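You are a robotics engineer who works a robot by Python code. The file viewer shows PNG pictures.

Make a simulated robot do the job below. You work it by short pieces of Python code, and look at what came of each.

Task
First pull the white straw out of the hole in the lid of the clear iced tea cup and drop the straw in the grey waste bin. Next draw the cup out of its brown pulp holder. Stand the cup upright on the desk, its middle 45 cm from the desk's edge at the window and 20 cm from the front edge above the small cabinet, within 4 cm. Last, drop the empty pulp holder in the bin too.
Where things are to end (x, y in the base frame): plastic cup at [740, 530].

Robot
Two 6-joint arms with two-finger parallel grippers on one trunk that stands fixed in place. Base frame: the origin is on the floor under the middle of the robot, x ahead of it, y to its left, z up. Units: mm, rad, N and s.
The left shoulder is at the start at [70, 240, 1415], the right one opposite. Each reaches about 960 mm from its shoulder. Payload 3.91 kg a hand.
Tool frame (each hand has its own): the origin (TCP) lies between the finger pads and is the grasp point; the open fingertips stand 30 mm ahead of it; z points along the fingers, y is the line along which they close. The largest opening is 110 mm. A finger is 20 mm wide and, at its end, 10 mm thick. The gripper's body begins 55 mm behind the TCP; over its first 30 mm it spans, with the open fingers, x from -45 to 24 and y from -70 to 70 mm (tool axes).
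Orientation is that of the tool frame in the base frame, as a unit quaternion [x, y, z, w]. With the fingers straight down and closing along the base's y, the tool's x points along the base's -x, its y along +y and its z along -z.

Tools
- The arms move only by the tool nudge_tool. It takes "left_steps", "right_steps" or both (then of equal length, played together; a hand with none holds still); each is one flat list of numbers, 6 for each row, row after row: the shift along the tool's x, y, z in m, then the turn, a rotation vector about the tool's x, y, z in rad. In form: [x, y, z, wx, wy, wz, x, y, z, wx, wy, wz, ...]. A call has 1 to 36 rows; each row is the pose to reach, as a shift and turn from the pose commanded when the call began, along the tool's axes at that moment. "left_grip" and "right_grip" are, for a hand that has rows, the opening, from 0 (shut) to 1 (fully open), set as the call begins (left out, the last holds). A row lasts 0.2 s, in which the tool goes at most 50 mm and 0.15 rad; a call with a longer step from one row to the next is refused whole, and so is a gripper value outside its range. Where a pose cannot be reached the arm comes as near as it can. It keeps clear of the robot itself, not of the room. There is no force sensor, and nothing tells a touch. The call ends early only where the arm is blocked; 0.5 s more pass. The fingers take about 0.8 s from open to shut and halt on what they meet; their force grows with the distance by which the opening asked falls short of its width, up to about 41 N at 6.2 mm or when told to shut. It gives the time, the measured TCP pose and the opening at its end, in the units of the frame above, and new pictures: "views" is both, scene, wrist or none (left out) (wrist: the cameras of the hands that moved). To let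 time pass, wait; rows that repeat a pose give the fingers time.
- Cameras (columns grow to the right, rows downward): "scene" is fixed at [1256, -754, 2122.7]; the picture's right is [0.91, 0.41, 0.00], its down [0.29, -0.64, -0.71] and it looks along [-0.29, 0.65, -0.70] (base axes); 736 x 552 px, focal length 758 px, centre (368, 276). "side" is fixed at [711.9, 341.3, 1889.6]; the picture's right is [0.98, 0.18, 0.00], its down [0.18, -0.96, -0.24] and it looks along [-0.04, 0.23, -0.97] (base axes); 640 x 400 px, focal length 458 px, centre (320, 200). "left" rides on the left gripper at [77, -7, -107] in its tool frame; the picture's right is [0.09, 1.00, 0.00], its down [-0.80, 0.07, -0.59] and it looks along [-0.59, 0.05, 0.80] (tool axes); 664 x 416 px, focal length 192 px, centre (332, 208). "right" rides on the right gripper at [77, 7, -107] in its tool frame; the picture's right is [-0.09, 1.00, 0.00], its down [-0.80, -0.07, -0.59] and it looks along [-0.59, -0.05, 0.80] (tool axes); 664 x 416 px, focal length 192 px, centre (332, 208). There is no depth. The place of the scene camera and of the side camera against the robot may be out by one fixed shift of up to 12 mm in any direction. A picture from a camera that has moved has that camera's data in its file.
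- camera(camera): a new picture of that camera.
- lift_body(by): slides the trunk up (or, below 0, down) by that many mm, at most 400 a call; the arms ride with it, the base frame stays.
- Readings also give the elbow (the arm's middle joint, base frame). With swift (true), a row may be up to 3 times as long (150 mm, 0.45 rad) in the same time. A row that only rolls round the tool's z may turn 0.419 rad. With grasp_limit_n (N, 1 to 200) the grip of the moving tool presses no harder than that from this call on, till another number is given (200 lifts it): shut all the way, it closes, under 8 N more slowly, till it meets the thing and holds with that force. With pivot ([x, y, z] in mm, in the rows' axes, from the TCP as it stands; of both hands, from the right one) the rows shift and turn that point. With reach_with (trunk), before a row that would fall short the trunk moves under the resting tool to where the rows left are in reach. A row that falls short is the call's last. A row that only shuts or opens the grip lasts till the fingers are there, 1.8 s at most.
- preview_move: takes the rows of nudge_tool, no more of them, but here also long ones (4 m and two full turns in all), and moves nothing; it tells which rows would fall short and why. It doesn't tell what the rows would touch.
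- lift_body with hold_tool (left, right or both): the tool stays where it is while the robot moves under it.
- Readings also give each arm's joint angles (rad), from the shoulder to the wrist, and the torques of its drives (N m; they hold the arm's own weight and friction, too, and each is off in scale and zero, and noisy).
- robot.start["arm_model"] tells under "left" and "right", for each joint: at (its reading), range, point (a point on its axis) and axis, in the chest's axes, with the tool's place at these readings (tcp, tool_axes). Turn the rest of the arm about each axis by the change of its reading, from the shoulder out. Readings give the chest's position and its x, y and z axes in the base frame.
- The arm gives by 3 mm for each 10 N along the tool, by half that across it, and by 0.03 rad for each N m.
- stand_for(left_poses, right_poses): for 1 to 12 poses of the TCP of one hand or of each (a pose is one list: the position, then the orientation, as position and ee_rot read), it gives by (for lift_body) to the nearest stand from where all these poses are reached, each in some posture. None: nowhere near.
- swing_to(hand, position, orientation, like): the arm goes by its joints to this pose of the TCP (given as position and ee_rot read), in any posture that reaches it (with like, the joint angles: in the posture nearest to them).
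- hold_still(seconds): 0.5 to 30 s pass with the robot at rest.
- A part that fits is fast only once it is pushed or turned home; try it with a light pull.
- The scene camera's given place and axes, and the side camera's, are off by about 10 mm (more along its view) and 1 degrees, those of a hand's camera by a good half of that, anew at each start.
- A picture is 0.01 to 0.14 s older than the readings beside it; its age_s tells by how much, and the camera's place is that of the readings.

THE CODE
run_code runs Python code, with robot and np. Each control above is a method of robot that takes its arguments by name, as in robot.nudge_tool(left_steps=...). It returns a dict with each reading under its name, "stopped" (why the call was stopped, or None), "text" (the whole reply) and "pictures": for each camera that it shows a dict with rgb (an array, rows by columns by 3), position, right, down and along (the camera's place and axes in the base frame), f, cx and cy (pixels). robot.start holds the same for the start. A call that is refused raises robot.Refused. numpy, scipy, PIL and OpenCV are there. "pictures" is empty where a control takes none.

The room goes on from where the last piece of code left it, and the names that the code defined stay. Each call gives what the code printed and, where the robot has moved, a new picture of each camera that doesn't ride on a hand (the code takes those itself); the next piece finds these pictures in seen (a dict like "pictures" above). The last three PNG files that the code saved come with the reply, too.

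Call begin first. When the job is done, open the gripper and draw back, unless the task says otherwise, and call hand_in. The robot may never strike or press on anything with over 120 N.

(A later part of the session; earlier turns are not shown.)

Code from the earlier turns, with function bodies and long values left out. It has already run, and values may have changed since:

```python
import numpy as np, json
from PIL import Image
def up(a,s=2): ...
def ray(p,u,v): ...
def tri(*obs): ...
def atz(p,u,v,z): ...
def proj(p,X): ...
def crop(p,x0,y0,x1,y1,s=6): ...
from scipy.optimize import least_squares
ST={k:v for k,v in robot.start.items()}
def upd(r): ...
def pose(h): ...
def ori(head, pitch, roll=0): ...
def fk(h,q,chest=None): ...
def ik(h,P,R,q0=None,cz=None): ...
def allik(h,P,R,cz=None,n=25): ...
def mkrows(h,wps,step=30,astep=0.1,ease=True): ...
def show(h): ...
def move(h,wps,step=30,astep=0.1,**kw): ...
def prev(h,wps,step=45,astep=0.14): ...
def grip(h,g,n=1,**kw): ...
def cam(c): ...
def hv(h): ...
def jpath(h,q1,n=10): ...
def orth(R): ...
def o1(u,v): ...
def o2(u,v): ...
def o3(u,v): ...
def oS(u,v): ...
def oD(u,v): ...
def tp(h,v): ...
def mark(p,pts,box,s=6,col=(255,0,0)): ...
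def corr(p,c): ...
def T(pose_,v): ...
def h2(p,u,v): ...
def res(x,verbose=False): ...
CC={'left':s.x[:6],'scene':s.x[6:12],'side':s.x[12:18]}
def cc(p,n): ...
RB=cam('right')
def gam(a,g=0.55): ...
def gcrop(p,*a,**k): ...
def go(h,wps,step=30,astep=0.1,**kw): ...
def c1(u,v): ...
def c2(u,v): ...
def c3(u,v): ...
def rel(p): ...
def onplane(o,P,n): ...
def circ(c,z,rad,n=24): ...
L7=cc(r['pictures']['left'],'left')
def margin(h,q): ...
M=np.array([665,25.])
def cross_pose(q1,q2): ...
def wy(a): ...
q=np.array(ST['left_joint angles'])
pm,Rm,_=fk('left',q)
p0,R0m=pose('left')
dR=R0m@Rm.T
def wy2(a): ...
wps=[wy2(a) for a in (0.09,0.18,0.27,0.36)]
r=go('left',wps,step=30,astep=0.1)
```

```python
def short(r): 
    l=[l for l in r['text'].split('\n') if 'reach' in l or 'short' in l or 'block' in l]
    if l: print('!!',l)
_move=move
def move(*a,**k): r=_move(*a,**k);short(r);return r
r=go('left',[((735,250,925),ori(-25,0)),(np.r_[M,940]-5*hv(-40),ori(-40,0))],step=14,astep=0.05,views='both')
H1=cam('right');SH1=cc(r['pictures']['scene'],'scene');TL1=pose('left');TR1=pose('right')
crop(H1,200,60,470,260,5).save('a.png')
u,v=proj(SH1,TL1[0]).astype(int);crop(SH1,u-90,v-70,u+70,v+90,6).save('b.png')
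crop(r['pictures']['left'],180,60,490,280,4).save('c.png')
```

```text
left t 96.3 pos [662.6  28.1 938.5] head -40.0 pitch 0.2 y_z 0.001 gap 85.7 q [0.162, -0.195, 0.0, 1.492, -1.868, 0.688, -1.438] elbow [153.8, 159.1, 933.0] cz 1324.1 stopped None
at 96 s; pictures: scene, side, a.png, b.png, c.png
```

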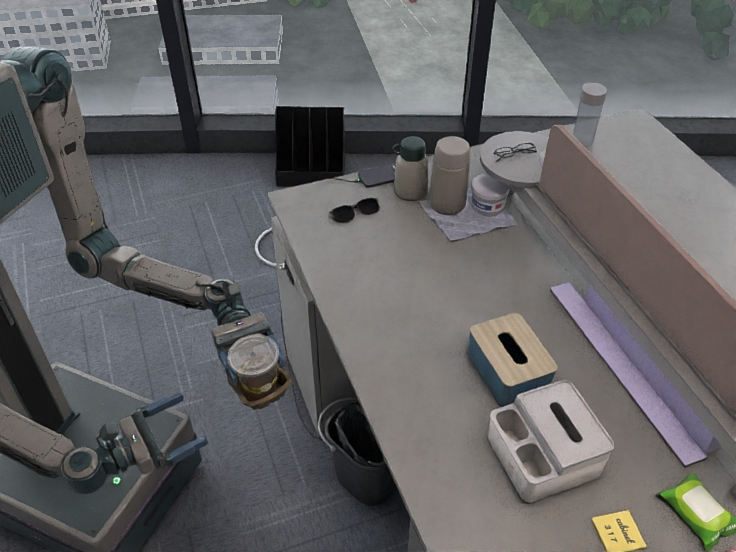

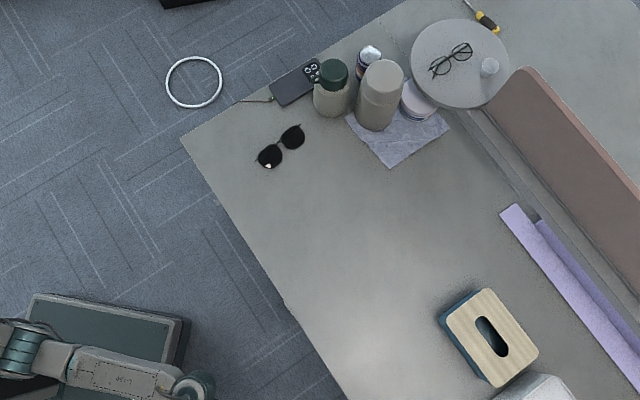

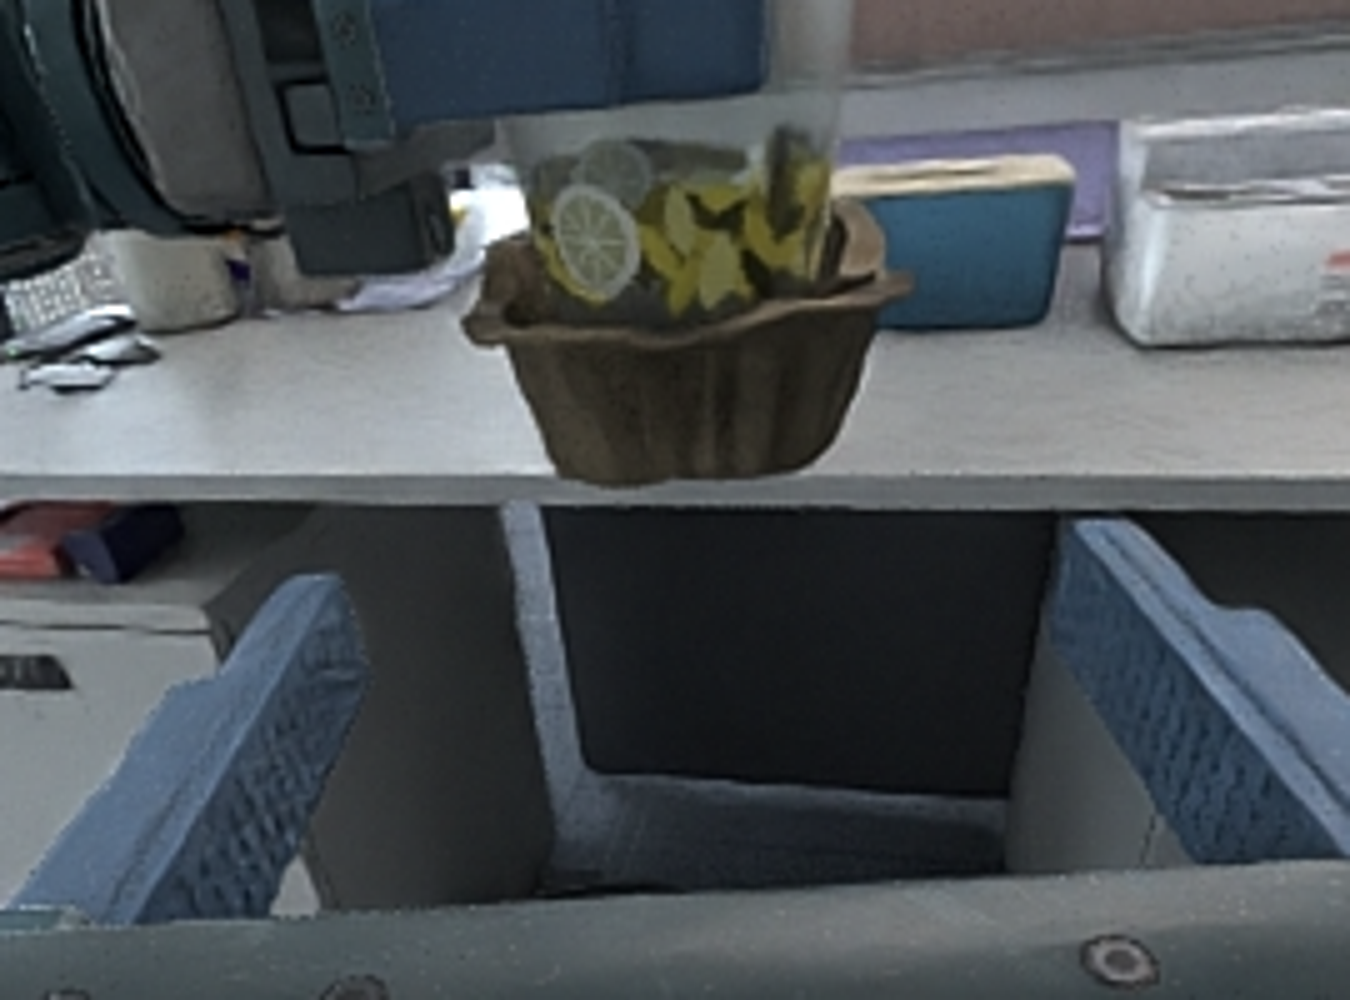

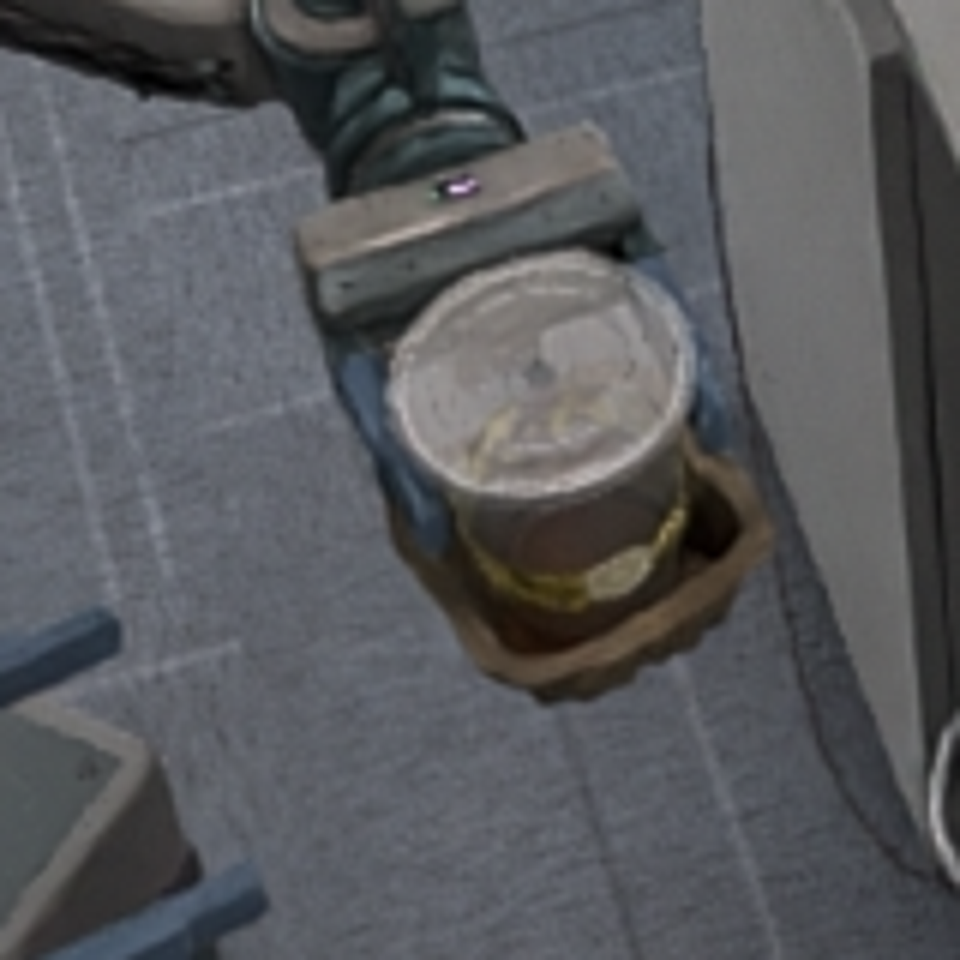

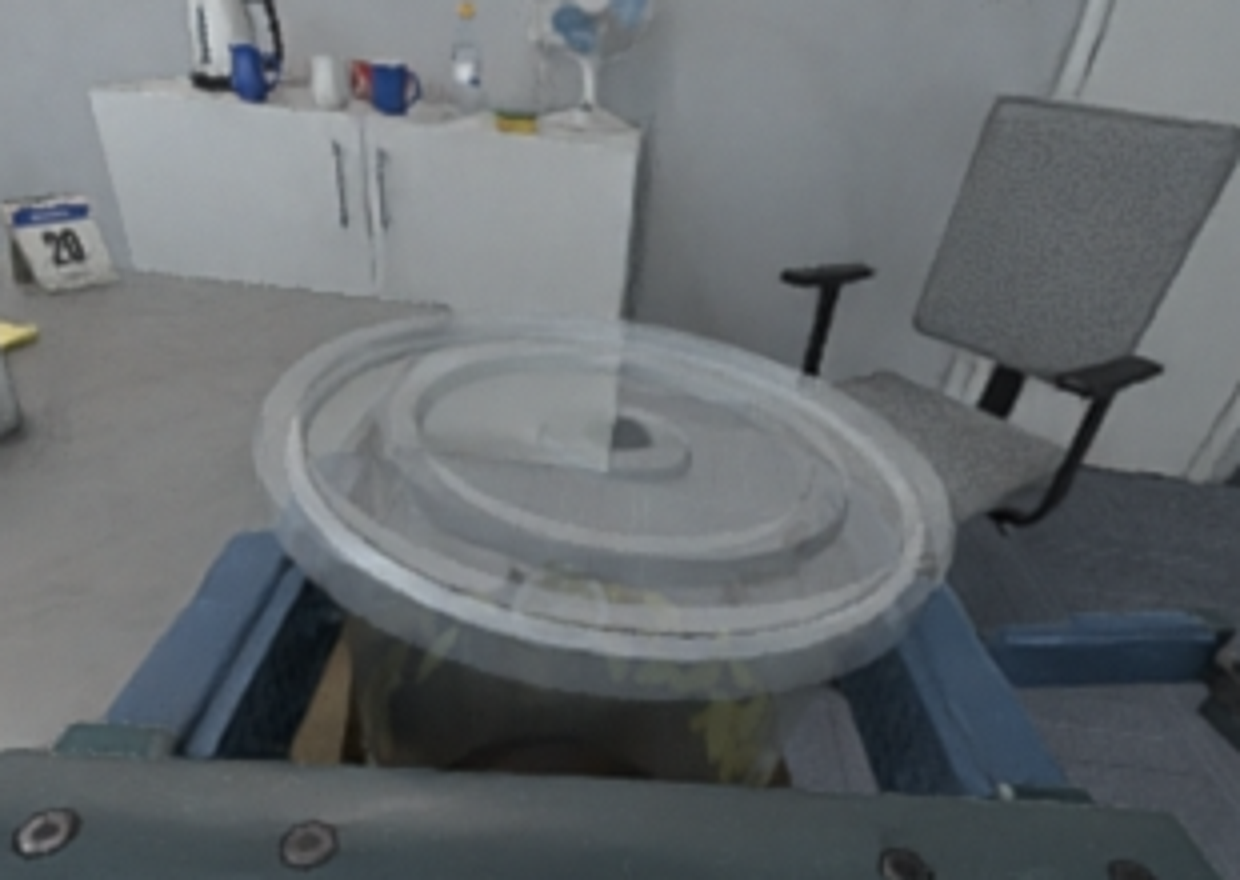

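```python
LH=cc(r['pictures']['left'],'left')
def fitlid(P,uv,Tp):
    def f(x):
        c=x[:3];n=np.array([1,x[3],x[4]]);n/=np.linalg.norm(n);out=[]
        for u,v in uv:
            X=onplane((P,180+u/4-.5,60+v/4-.5),T(Tp,c),Tp[1]@n);out.append(np.linalg.norm(X-T(Tp,c))-50)
        return out
    s=least_squares(f,[32,0,5,0,0]);return s.x[:3].round(1),np.degrees(s.x[3:]).round(1),np.abs(s.fun).max().round(1)
print(fitlid(LH,[(255,445),(290,370),(380,325),(490,312),(620,322),(740,352),(850,405),(925,470),(952,530),(840,640),(690,662),(540,645),(400,595),(300,525)],TL1))
T7=(np.array([493.7,781.9,841.9]),ori(44.6,0))
print(fitlid(L7,[(228,455),(270,380),(360,327),(480,303),(600,303),(730,325),(850,372),(925,435),(948,500),(830,630),(690,655),(530,643),(390,605),(280,535)],T7))
r=go('right',[(np.r_[M,866]-105*hv(57),ori(57,0))],step=15,views='wrist')
H2=r['pictures']['right'];TR2=pose('right')
tips=[T(TR2,(a,b,30)) for a in(-10,10) for b in(-55,55)]+[T(TL1,(a,b,30)) for a in(-10,10) for b in(53,)]
mark(H2,tips,(200,0,470,260),4).save('a.png')
```

```text
(array([29.6,  1.6,  4.7]), array([ 4. , -1.2]), np.float64(0.4))
(array([30.7, -0.9,  5.2]), array([ 0. , -2.3]), np.float64(0.7))
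right t 98.7 pos [605.3 -63.8 866.2] head 56.9 pitch -0.0 y_z 0.000 gap 109.8 q [0.134, -0.033, 0.0, 1.344, 1.602, -0.991, 1.456] elbow [140.6, -227.7, 920.5] cz 1324.1 stopped None
at 99 s; pictures: scene, side, a.png
```

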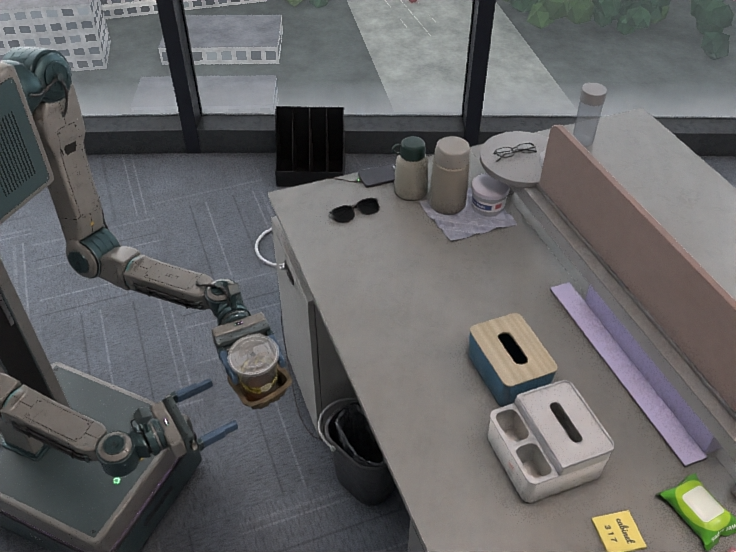

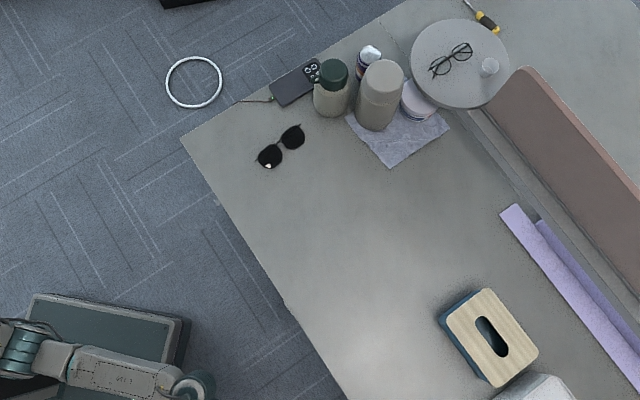

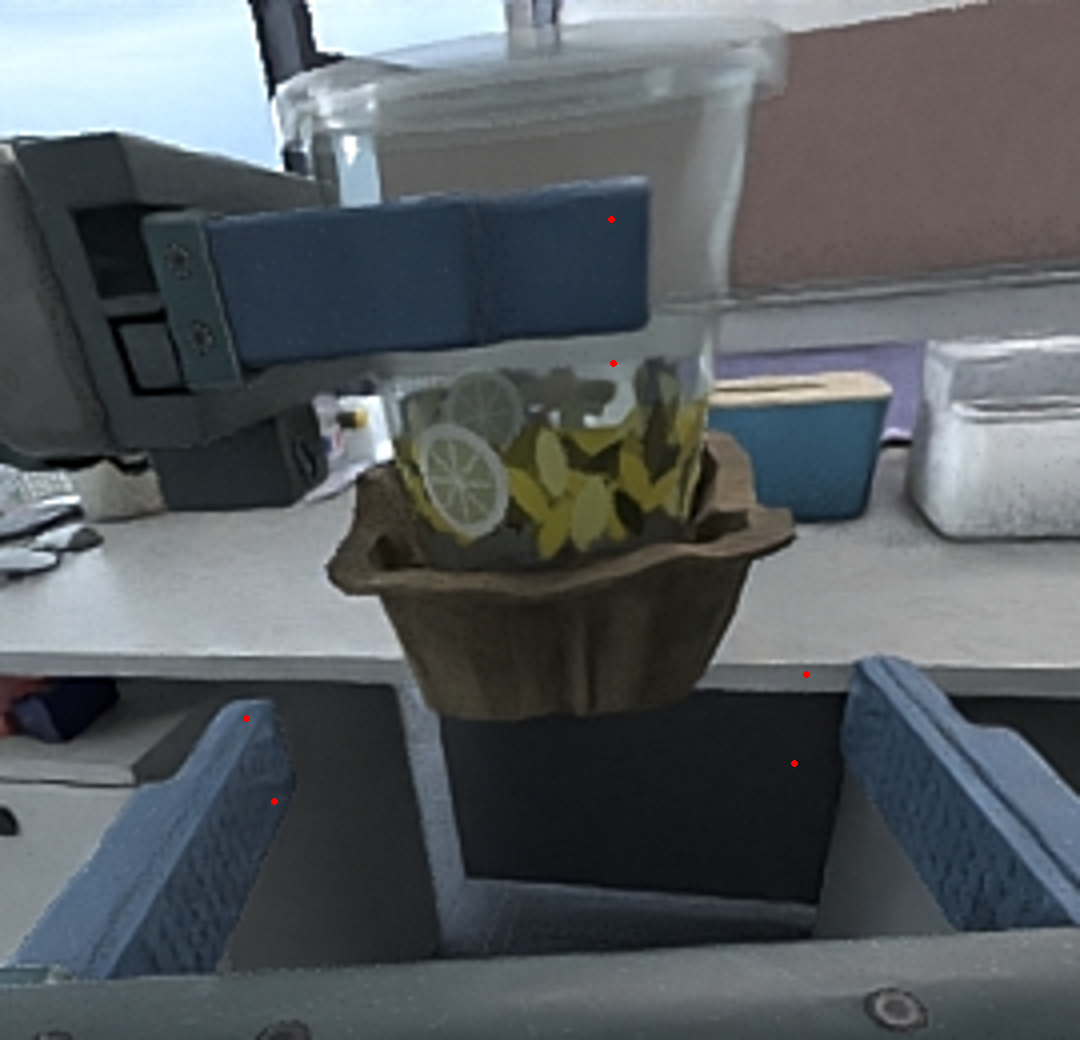

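```python
def g2(u,v): return (200+u/4-.5,v/4-.5)
def g1(u,v): return (200+u/5-.5,60+v/5-.5)
kn=[(H2,*g2(270,703),T(TR2,(10,-55,30))),(H2,*g2(296,782),T(TR2,(-10,-55,30))),(H2,*g2(855,662),T(TR2,(10,55,30))),(H2,*g2(841,745),T(TR2,(-10,55,30))),
(H2,*g2(650,180),T(TL1,(10,53,30))),(H2,*g2(649,329),T(TL1,(-10,53,30))),(H1,*g1(765,90),T(TL1,(-10,53,30))),
(RB,500+690/5-.5,265/5-.5,np.array([677,308,239.]))]
def f(c): return np.r_[np.concatenate([(proj(corr(p,c),X)-[u,v])*(0.3 if p is RB else 1) for p,u,v,X in kn]),c[:3]/4,c[3:]/.008]
s=least_squares(f,np.zeros(6),x_scale='jac');print(s.x,s.fun.round(1));CC['right']=s.x
H1c,H2c=cc(H1,'right'),cc(H2,'right')
A57=hv(57);B57=np.array([A57[1],-A57[0],0])
def rl(p): d=np.array(p)-np.r_[M,0];return np.array([d@A57,d@B57,d[2]]).round(1)
for nm,a,b in [('flange L',(465,325),(330,572)),('flange R',(912,283),(793,525)),('flange mid',(660,345),(535,597)),('far R',(855,200),(725,435)),('far L',(487,252),(358,480)),('groove bot',(722,477),(582,712)),('bot L',(560,475),(440,715)),('bot R',(805,465),(690,700))]:
    x=tri((H1c,*g1(*a)),(H2c,*g2(*b)));print(nm,rl(x[0]),x[1])
for d in (-15,-25):
  for nm,b in [('topL',(383,598)),('topR',(752,565)),('midL',(410,660)),('midR',(722,640)),('botL',(432,708)),('botR',(695,695))]:
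    print(d,nm,rl(onplane((H2c,*g2(*b)),np.r_[M,0]+d*A57,A57)))
```

```text
[-6.89978611e+00  2.85585783e+00  4.99179223e+00  1.56625429e-03
  3.61517109e-03  3.10578418e-03] [-0.2 -0.2  0.2  1.7 -1.4 -1.9 -1.8  0.7  1.  -0.7  0.9  0.4  0.5  0.8
  1.  -0.7 -1.7  0.7  1.2  0.2  0.5  0.4]
flange L [-44.3 -48.5 890.4] [0.5, 0.5]
flange R [-32.7  54.  887.8] [0.1, 0.1]
flange mid [-60.9  -4.6 886.5] [0.4, 0.4]
far R [ 10.7  47.4 899.9] [0.5, 0.5]
far L [ 20.4 -52.3 895.5] [0.0, 0.0]
groove bot [-32.1   6.2 845.2] [1.4, 1.4]
bot L [-41.7 -31.8 852.8] [1.5, 1.5]
bot R [-43.9  29.1 851.6] [1.5, 1.5]
-15 topL [-15.  -44.4 873.7]
-15 topR [-15.   50.1 873.7]
-15 midL [-15.  -40.5 856.2]
-15 midR [-15.   43.8 854.3]
-15 botL [-15.  -36.9 841.3]
-15 botR [-15.   37.2 838.7]
-25 topL [-25.  -42.2 877. ]
-25 topR [-25.   47.5 877. ]
-25 midL [-25.  -38.5 860.4]
-25 midR [-25.   41.5 858.6]
-25 botL [-25.  -35.1 846.3]
-25 botR [-25.   35.2 843.8]
at 99 s; pictures: none, as the robot has not moved
```

```python
p,R=pose('left')
r=go('left',[(p,ori(-40,0,-4))],astep=0.03)
r=go('right',[(np.r_[M,864]-55*A57+1.5*B57,ori(57,0))],step=12,views='wrist')
H3=cc(r['pictures']['right'],'right')
crop(H3,200,0,470,260,4).save('a.png')
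```

```text
left t 99.6 pos [663.5  29.2 939.3] head -40.0 pitch -0.3 y_z 0.066 gap 85.7 q [0.162, -0.194, 0.0, 1.487, -1.85, 0.686, -1.388] elbow [156.6, 161.4, 932.6] cz 1324.1 stopped None
right t 101.4 pos [639.2 -22.6 864.3] head 57.1 pitch 0.2 y_z 0.005 gap 109.8 q [0.22, -0.106, 0.0, 1.225, 1.55, -0.965, 1.415] elbow [178.0, -194.4, 929.2] cz 1324.1 stopped None
at 101 s; pictures: scene, side, a.png
```

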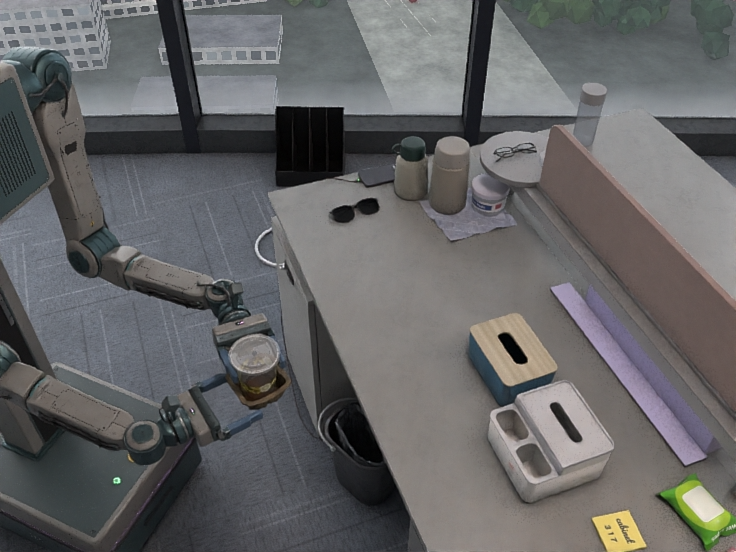

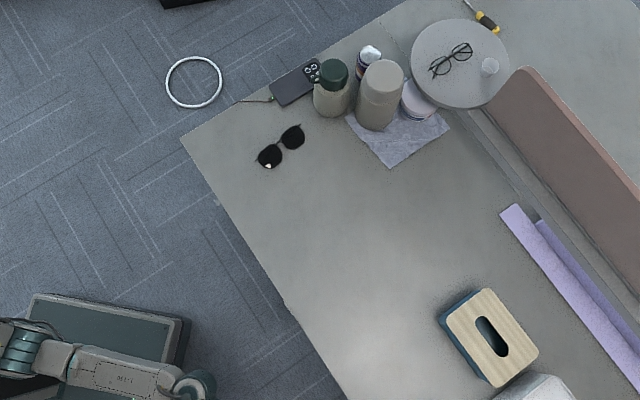

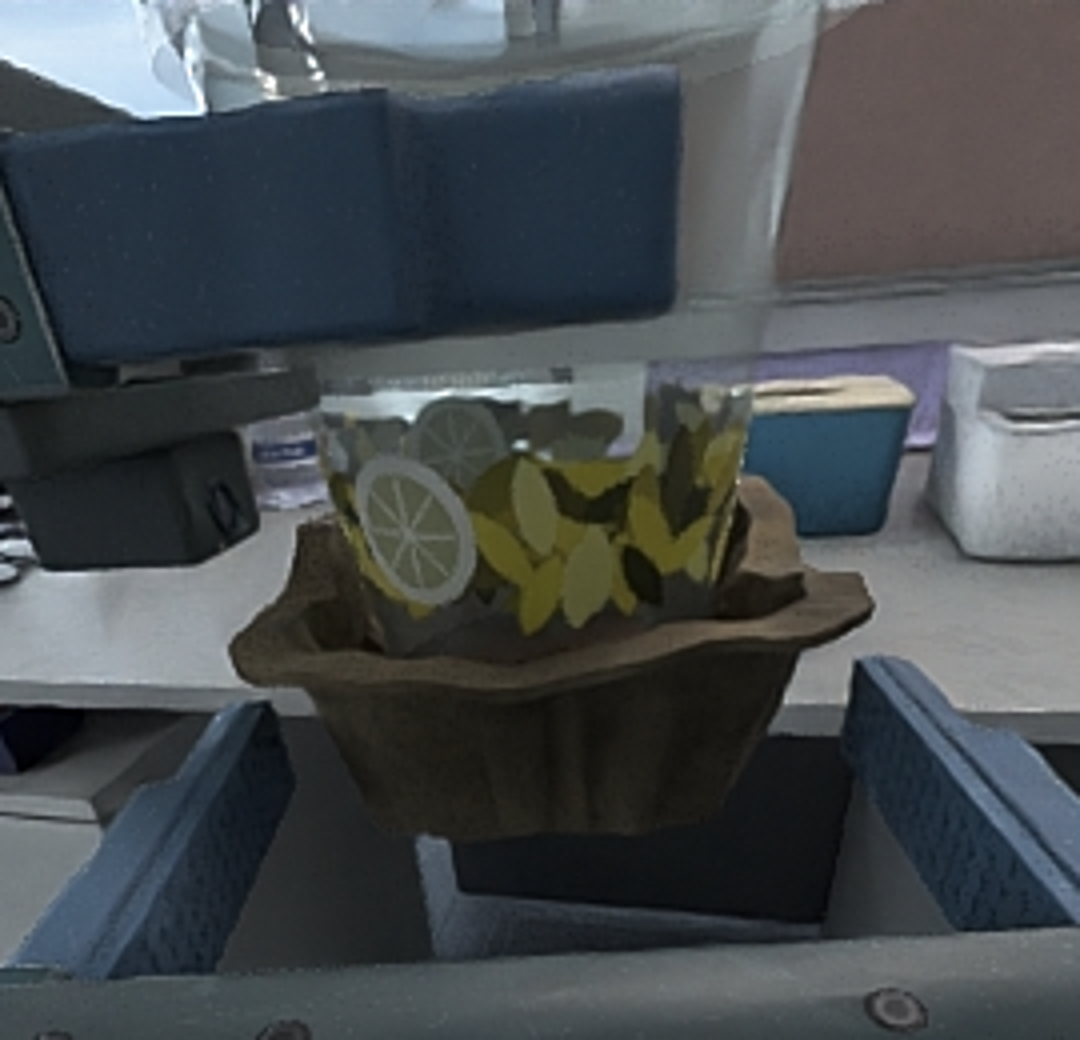

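```python
r=go('right',[(np.r_[M,865]-13*A57+1.0*B57,ori(57,0))],step=9,views='both');print(rl(pose('right')[0]))
H4=cc(r['pictures']['right'],'right')
crop(H4,180,20,490,280,4).save('a.png')
u,v=proj(SH1,TL1[0]).astype(int);crop(r['pictures']['scene'],u-90,v-70,u+70,v+90,6).save('b.png')
```

```text
right t 102.8 pos [657.9  15.8 864.9] head 57.1 pitch 0.2 y_z 0.007 gap 109.8 q [0.278, -0.166, 0.0, 1.138, 1.518, -0.934, 1.379] elbow [199.5, -171.7, 941.8] cz 1324.2 stopped None
[-11.6  -0.9 864.9]
at 103 s; pictures: scene, side, a.png, b.png
```

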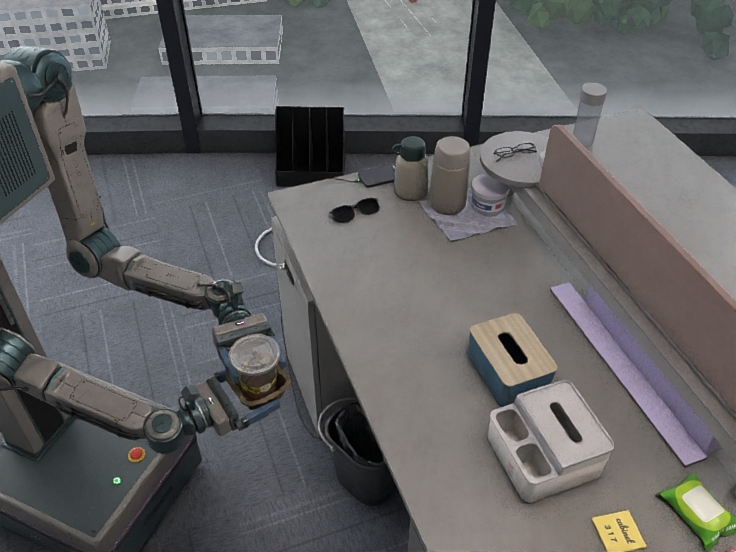

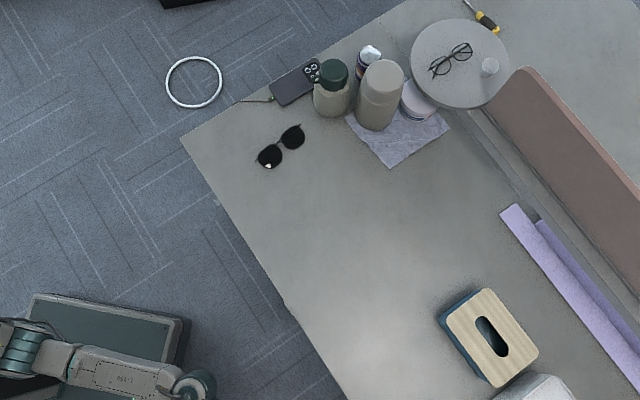

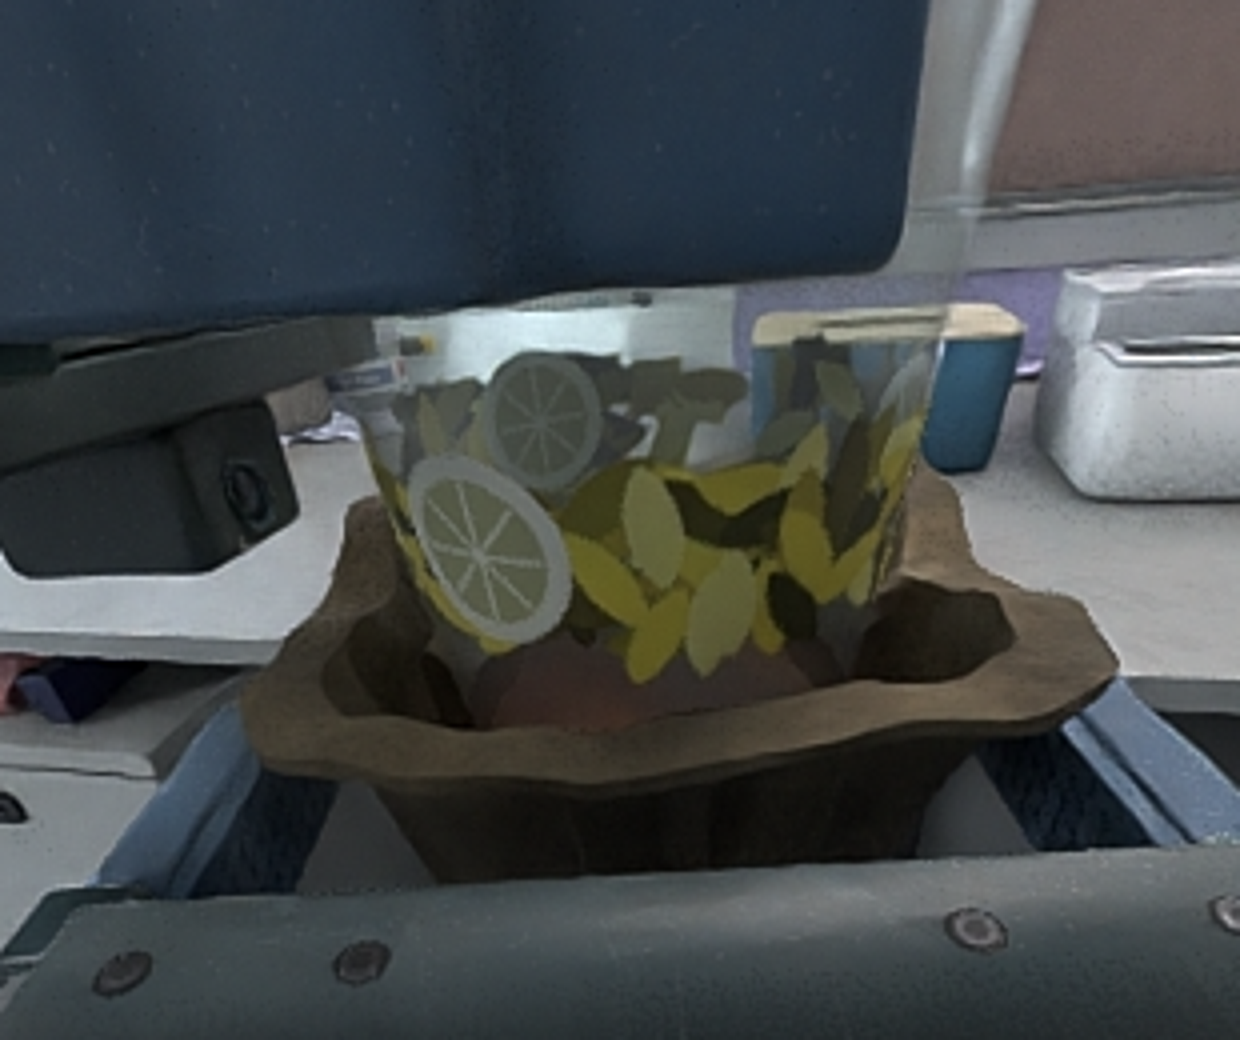

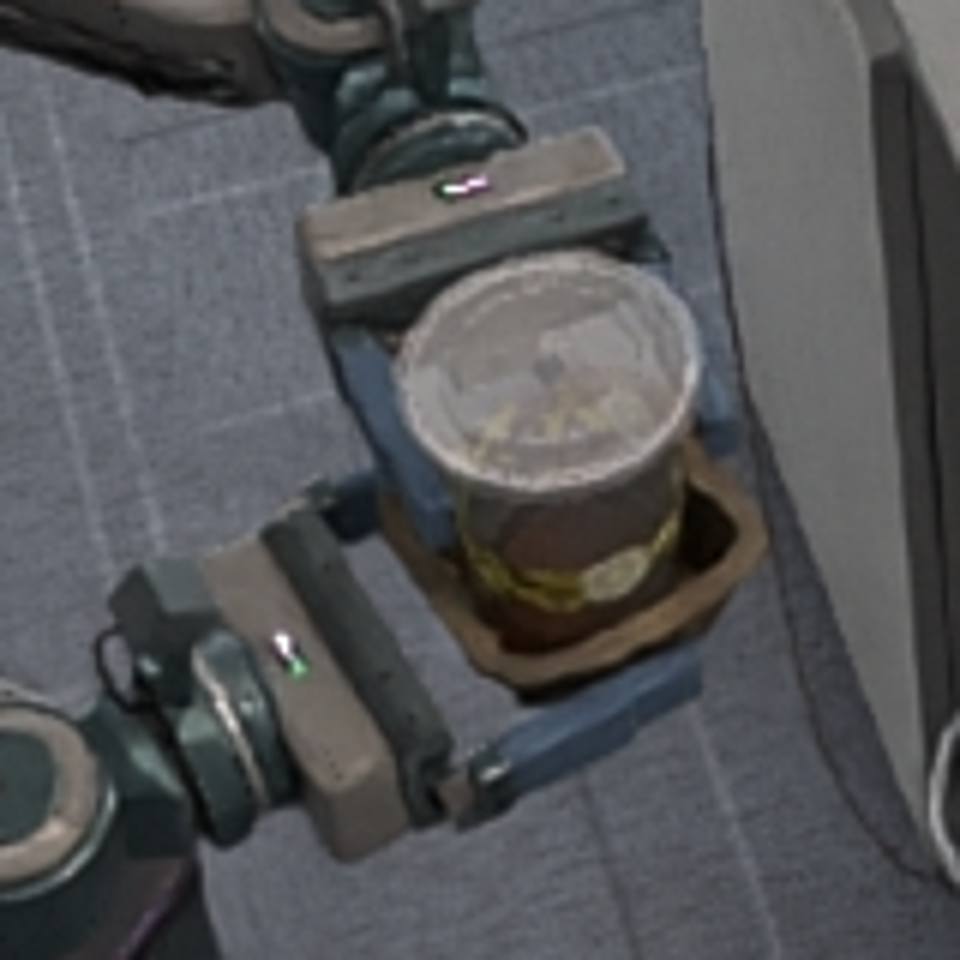

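```python
r=upd(robot.nudge_tool(right_steps=[0,0.0015,0.004,0,0,0]));show('right')
r=grip('right',0.0,grasp_limit_n=14)
r=grip('left',0.0,grasp_limit_n=14)
r=upd(robot.hold_still(seconds=0.6));show('right')
a=crop(cam('right'),180,20,490,280,3)
print(ST['left_joint torques'],ST['right_joint torques'])
p,R=pose('left');PL0=p.copy()
r=go('left',[(p+[0,0,12],R)],step=2,views='wrist');show('right')
print(ST['left_joint torques'],ST['right_joint torques'])
b=crop(cam('right'),180,20,490,280,3)
Image.fromarray(np.hstack([a,b])).save('a.png')
crop(r['pictures']['left'],180,60,490,280,4).save('b.png')
```

```text
right t 103.4 pos [662.2  16.9 864.6] head 57.0 pitch 0.2 y_z 0.006 gap 109.8 q [0.29, -0.169, 0.0, 1.121, 1.522, -0.93, 1.37] elbow [204.8, -171.3, 942.7] cz 1324.2 stopped None
right t 105.7 pos [661.9  16.7 864.7] head 56.6 pitch -0.0 y_z 0.002 gap 92.1 q [0.286, -0.171, 0.0, 1.122, 1.527, -0.925, 1.368] elbow [204.9, -170.4, 942.4] cz 1324.2 stopped None
left t 106.6 pos [663.2  30.4 939.1] head -40.0 pitch -0.4 y_z 0.067 gap 85.6 q [0.162, -0.194, 0.0, 1.489, -1.85, 0.686, -1.384] elbow [154.9, 161.3, 931.1] cz 1324.2 stopped None
right t 107.2 pos [661.8  16.8 864.7] head 56.5 pitch 0.0 y_z 0.001 gap 92.1 q [0.284, -0.171, 0.0, 1.124, 1.525, -0.923, 1.372] elbow [202.9, -170.6, 941.2] cz 1324.2 stopped None
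[15.69, -3.23, 0.93, 14.15, 1.0, 0.16, 0.32] [14.69, -6.27, -1.83, 6.82, 0.91, -0.14, -0.26]
left t 109.3 pos [662.7  28.7 952.2] head -40.0 pitch -0.3 y_z 0.071 gap 84.8 q [0.162, -0.199, 0.0, 1.522, -1.899, 0.696, -1.33] elbow [155.0, 157.6, 930.0] cz 1324.2 stopped None
right t 109.3 pos [661.8  16.9 864.8] head 56.6 pitch -0.0 y_z 0.002 gap 92.1 q [0.284, -0.171, 0.0, 1.124, 1.525, -0.923, 1.37] elbow [202.9, -170.6, 941.2] cz 1324.2 stopped None
[15.29, -3.35, 0.8, 13.59, 1.01, -0.08, 0.28] [15.26, -6.11, -1.84, 6.04, 0.89, 0.04, -0.41]
at 109 s; pictures: scene, side, a.png, b.png
```

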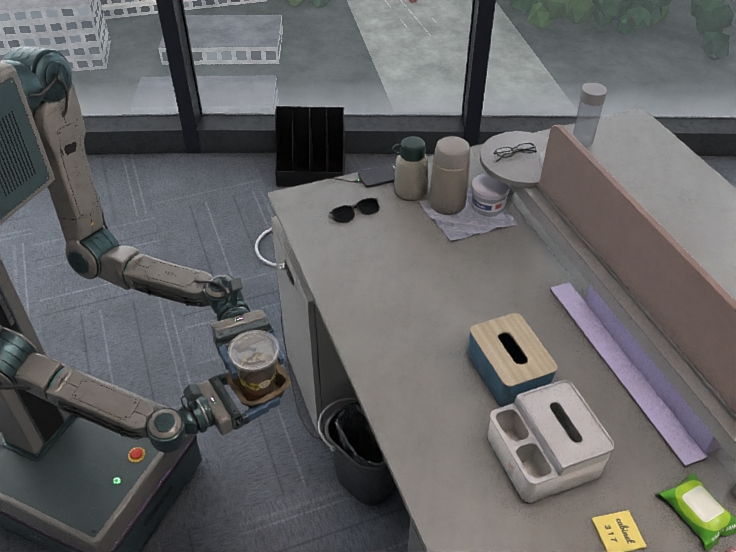

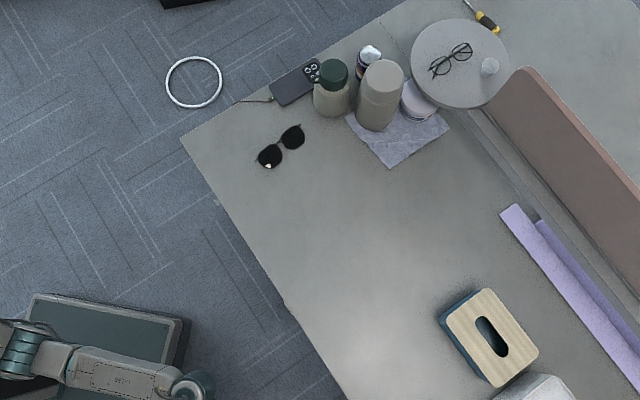

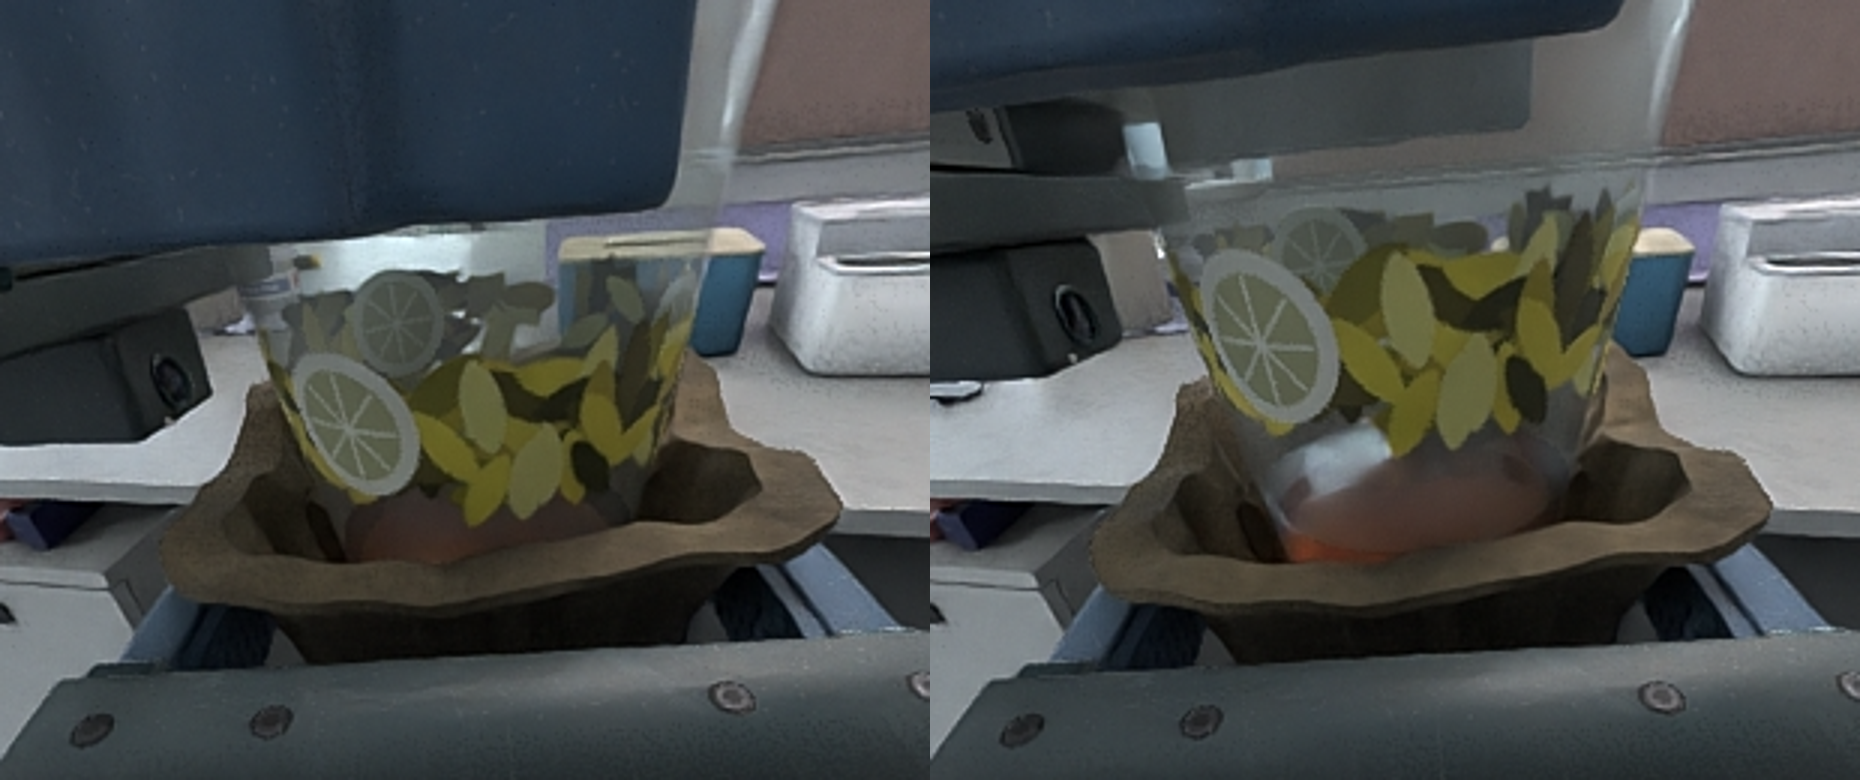

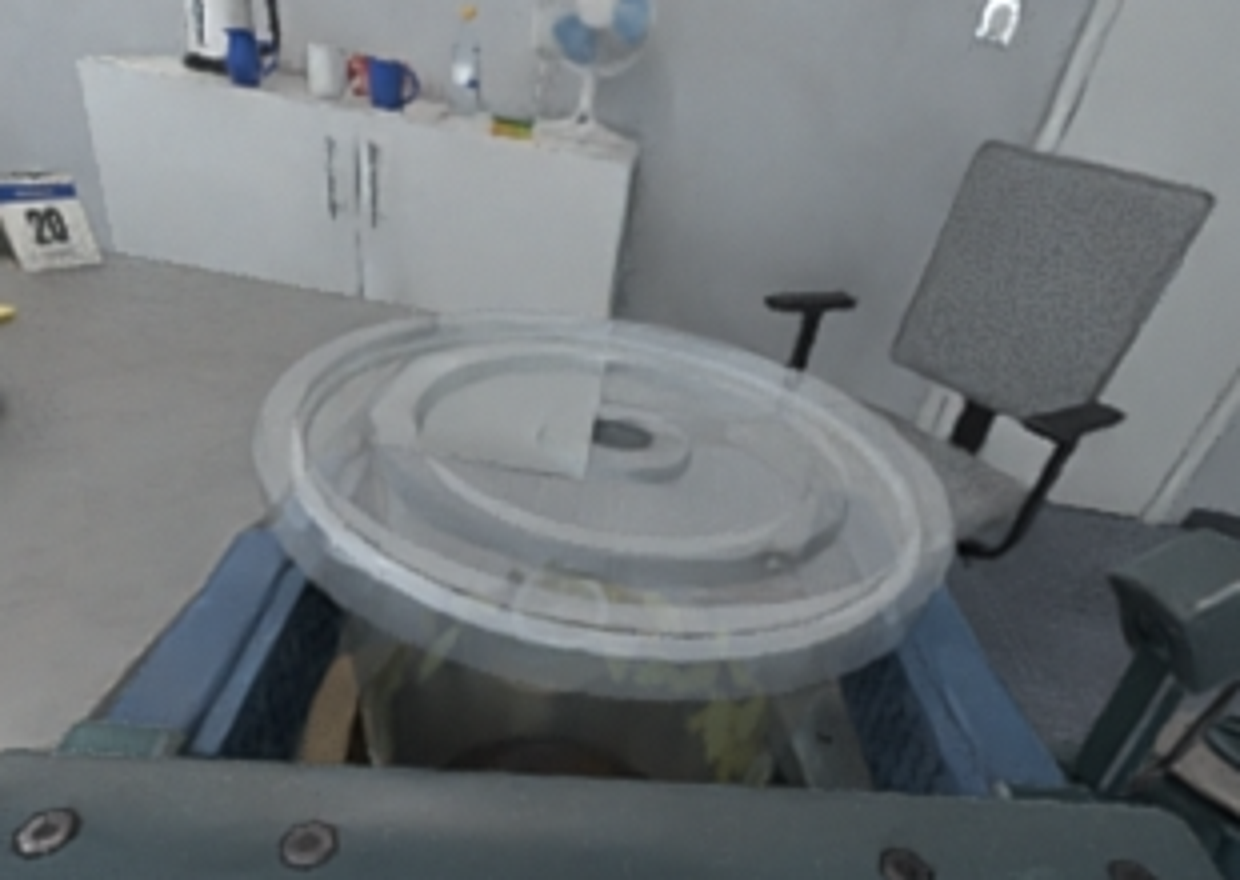

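```python
p,R=pose('left')
r=go('left',[(p+[0,0,68],R)],step=5,views='both');show('right')
H5=cc(cam('right'),'right');TL5=pose('left');TR5=pose('right')
crop(H5,150,0,520,280,3).save('a.png')
u,v=proj(SH1,TL1[0]).astype(int);crop(r['pictures']['scene'],u-90,v-90,u+70,v+70,6).save('b.png')
```

```text
Traceback (most recent call last):
  File "code42", line 3, in <module>
    r=go('left',[(p+[0,0,68],R)],step=5,views='both');show('right')
  File "code21", line 5, in go
    if 'every row is in reach' not in t: raise Exception(t)
                                         ^^^^^^^^^^^^^^^^^^
Exception: left hand would fall short: row 12, 13, 14 (row 12: the arm would meet the robot's body; short by 4.0 mm and 0.0 rad; the last pose is in reach with the trunk moved by 50.0 mm; with reach_with the robot looks for a place from which the rows are in reach)
at 109 s; pictures: scene, side
```

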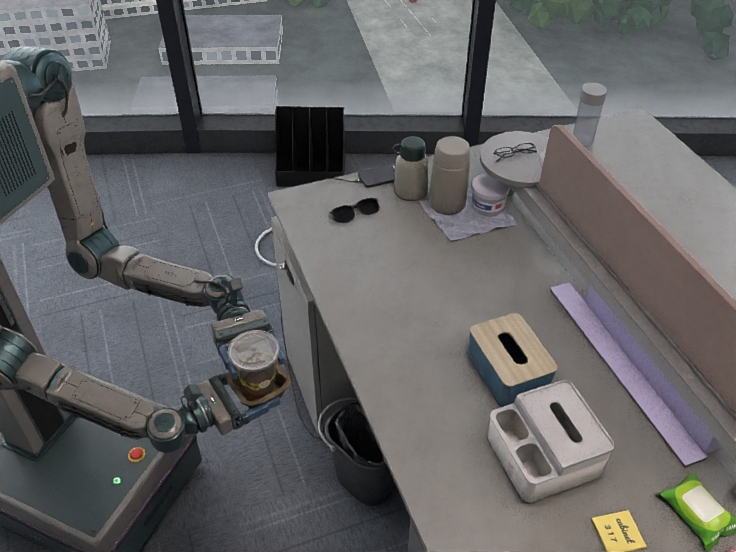

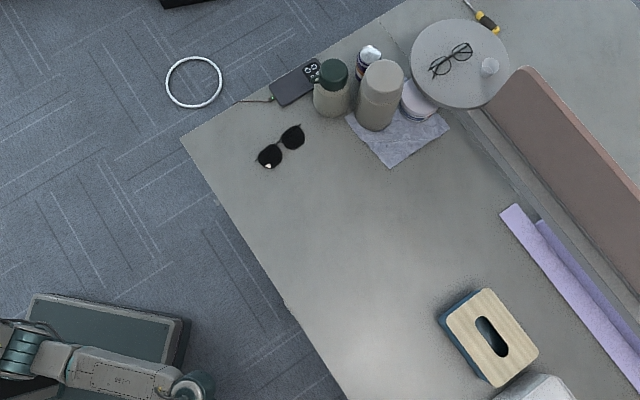

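```python
p,R=pose('left')
r=go('left',[(p+[0,0,35],R)],step=5)
p,R=pose('right')
r=go('right',[(p+[0,0,-45],R)],step=6,views='both');show('left')
H5=cc(r['pictures']['right'],'right');TL5=pose('left');TR5=pose('right')
crop(H5,150,0,520,280,3).save('a.png')
u,v=proj(SH1,TL1[0]).astype(int);crop(r['pictures']['scene'],u-90,v-70,u+70,v+90,6).save('b.png')
```

```text
left t 111.3 pos [662.3  30.1 987.2] head -40.0 pitch -0.2 y_z 0.069 gap 84.7 q [0.173, -0.213, 0.0, 1.607, -2.014, 0.73, -1.194] elbow [159.6, 154.3, 934.9] cz 1324.2 stopped None
right t 113.4 pos [661.4  17.8 820.1] head 56.6 pitch -0.0 y_z 0.002 gap 92.1 q [0.321, -0.155, 0.0, 0.946, 1.649, -0.929, 1.194] elbow [216.6, -176.4, 944.4] cz 1324.2 stopped None
left t 113.4 pos [662.4  30.  987.4] head -40.1 pitch -0.2 y_z 0.070 gap 84.7 q [0.173, -0.213, 0.0, 1.607, -2.016, 0.73, -1.194] elbow [159.4, 152.2, 934.4] cz 1324.2 stopped None
at 113 s; pictures: scene, side, a.png, b.png
```

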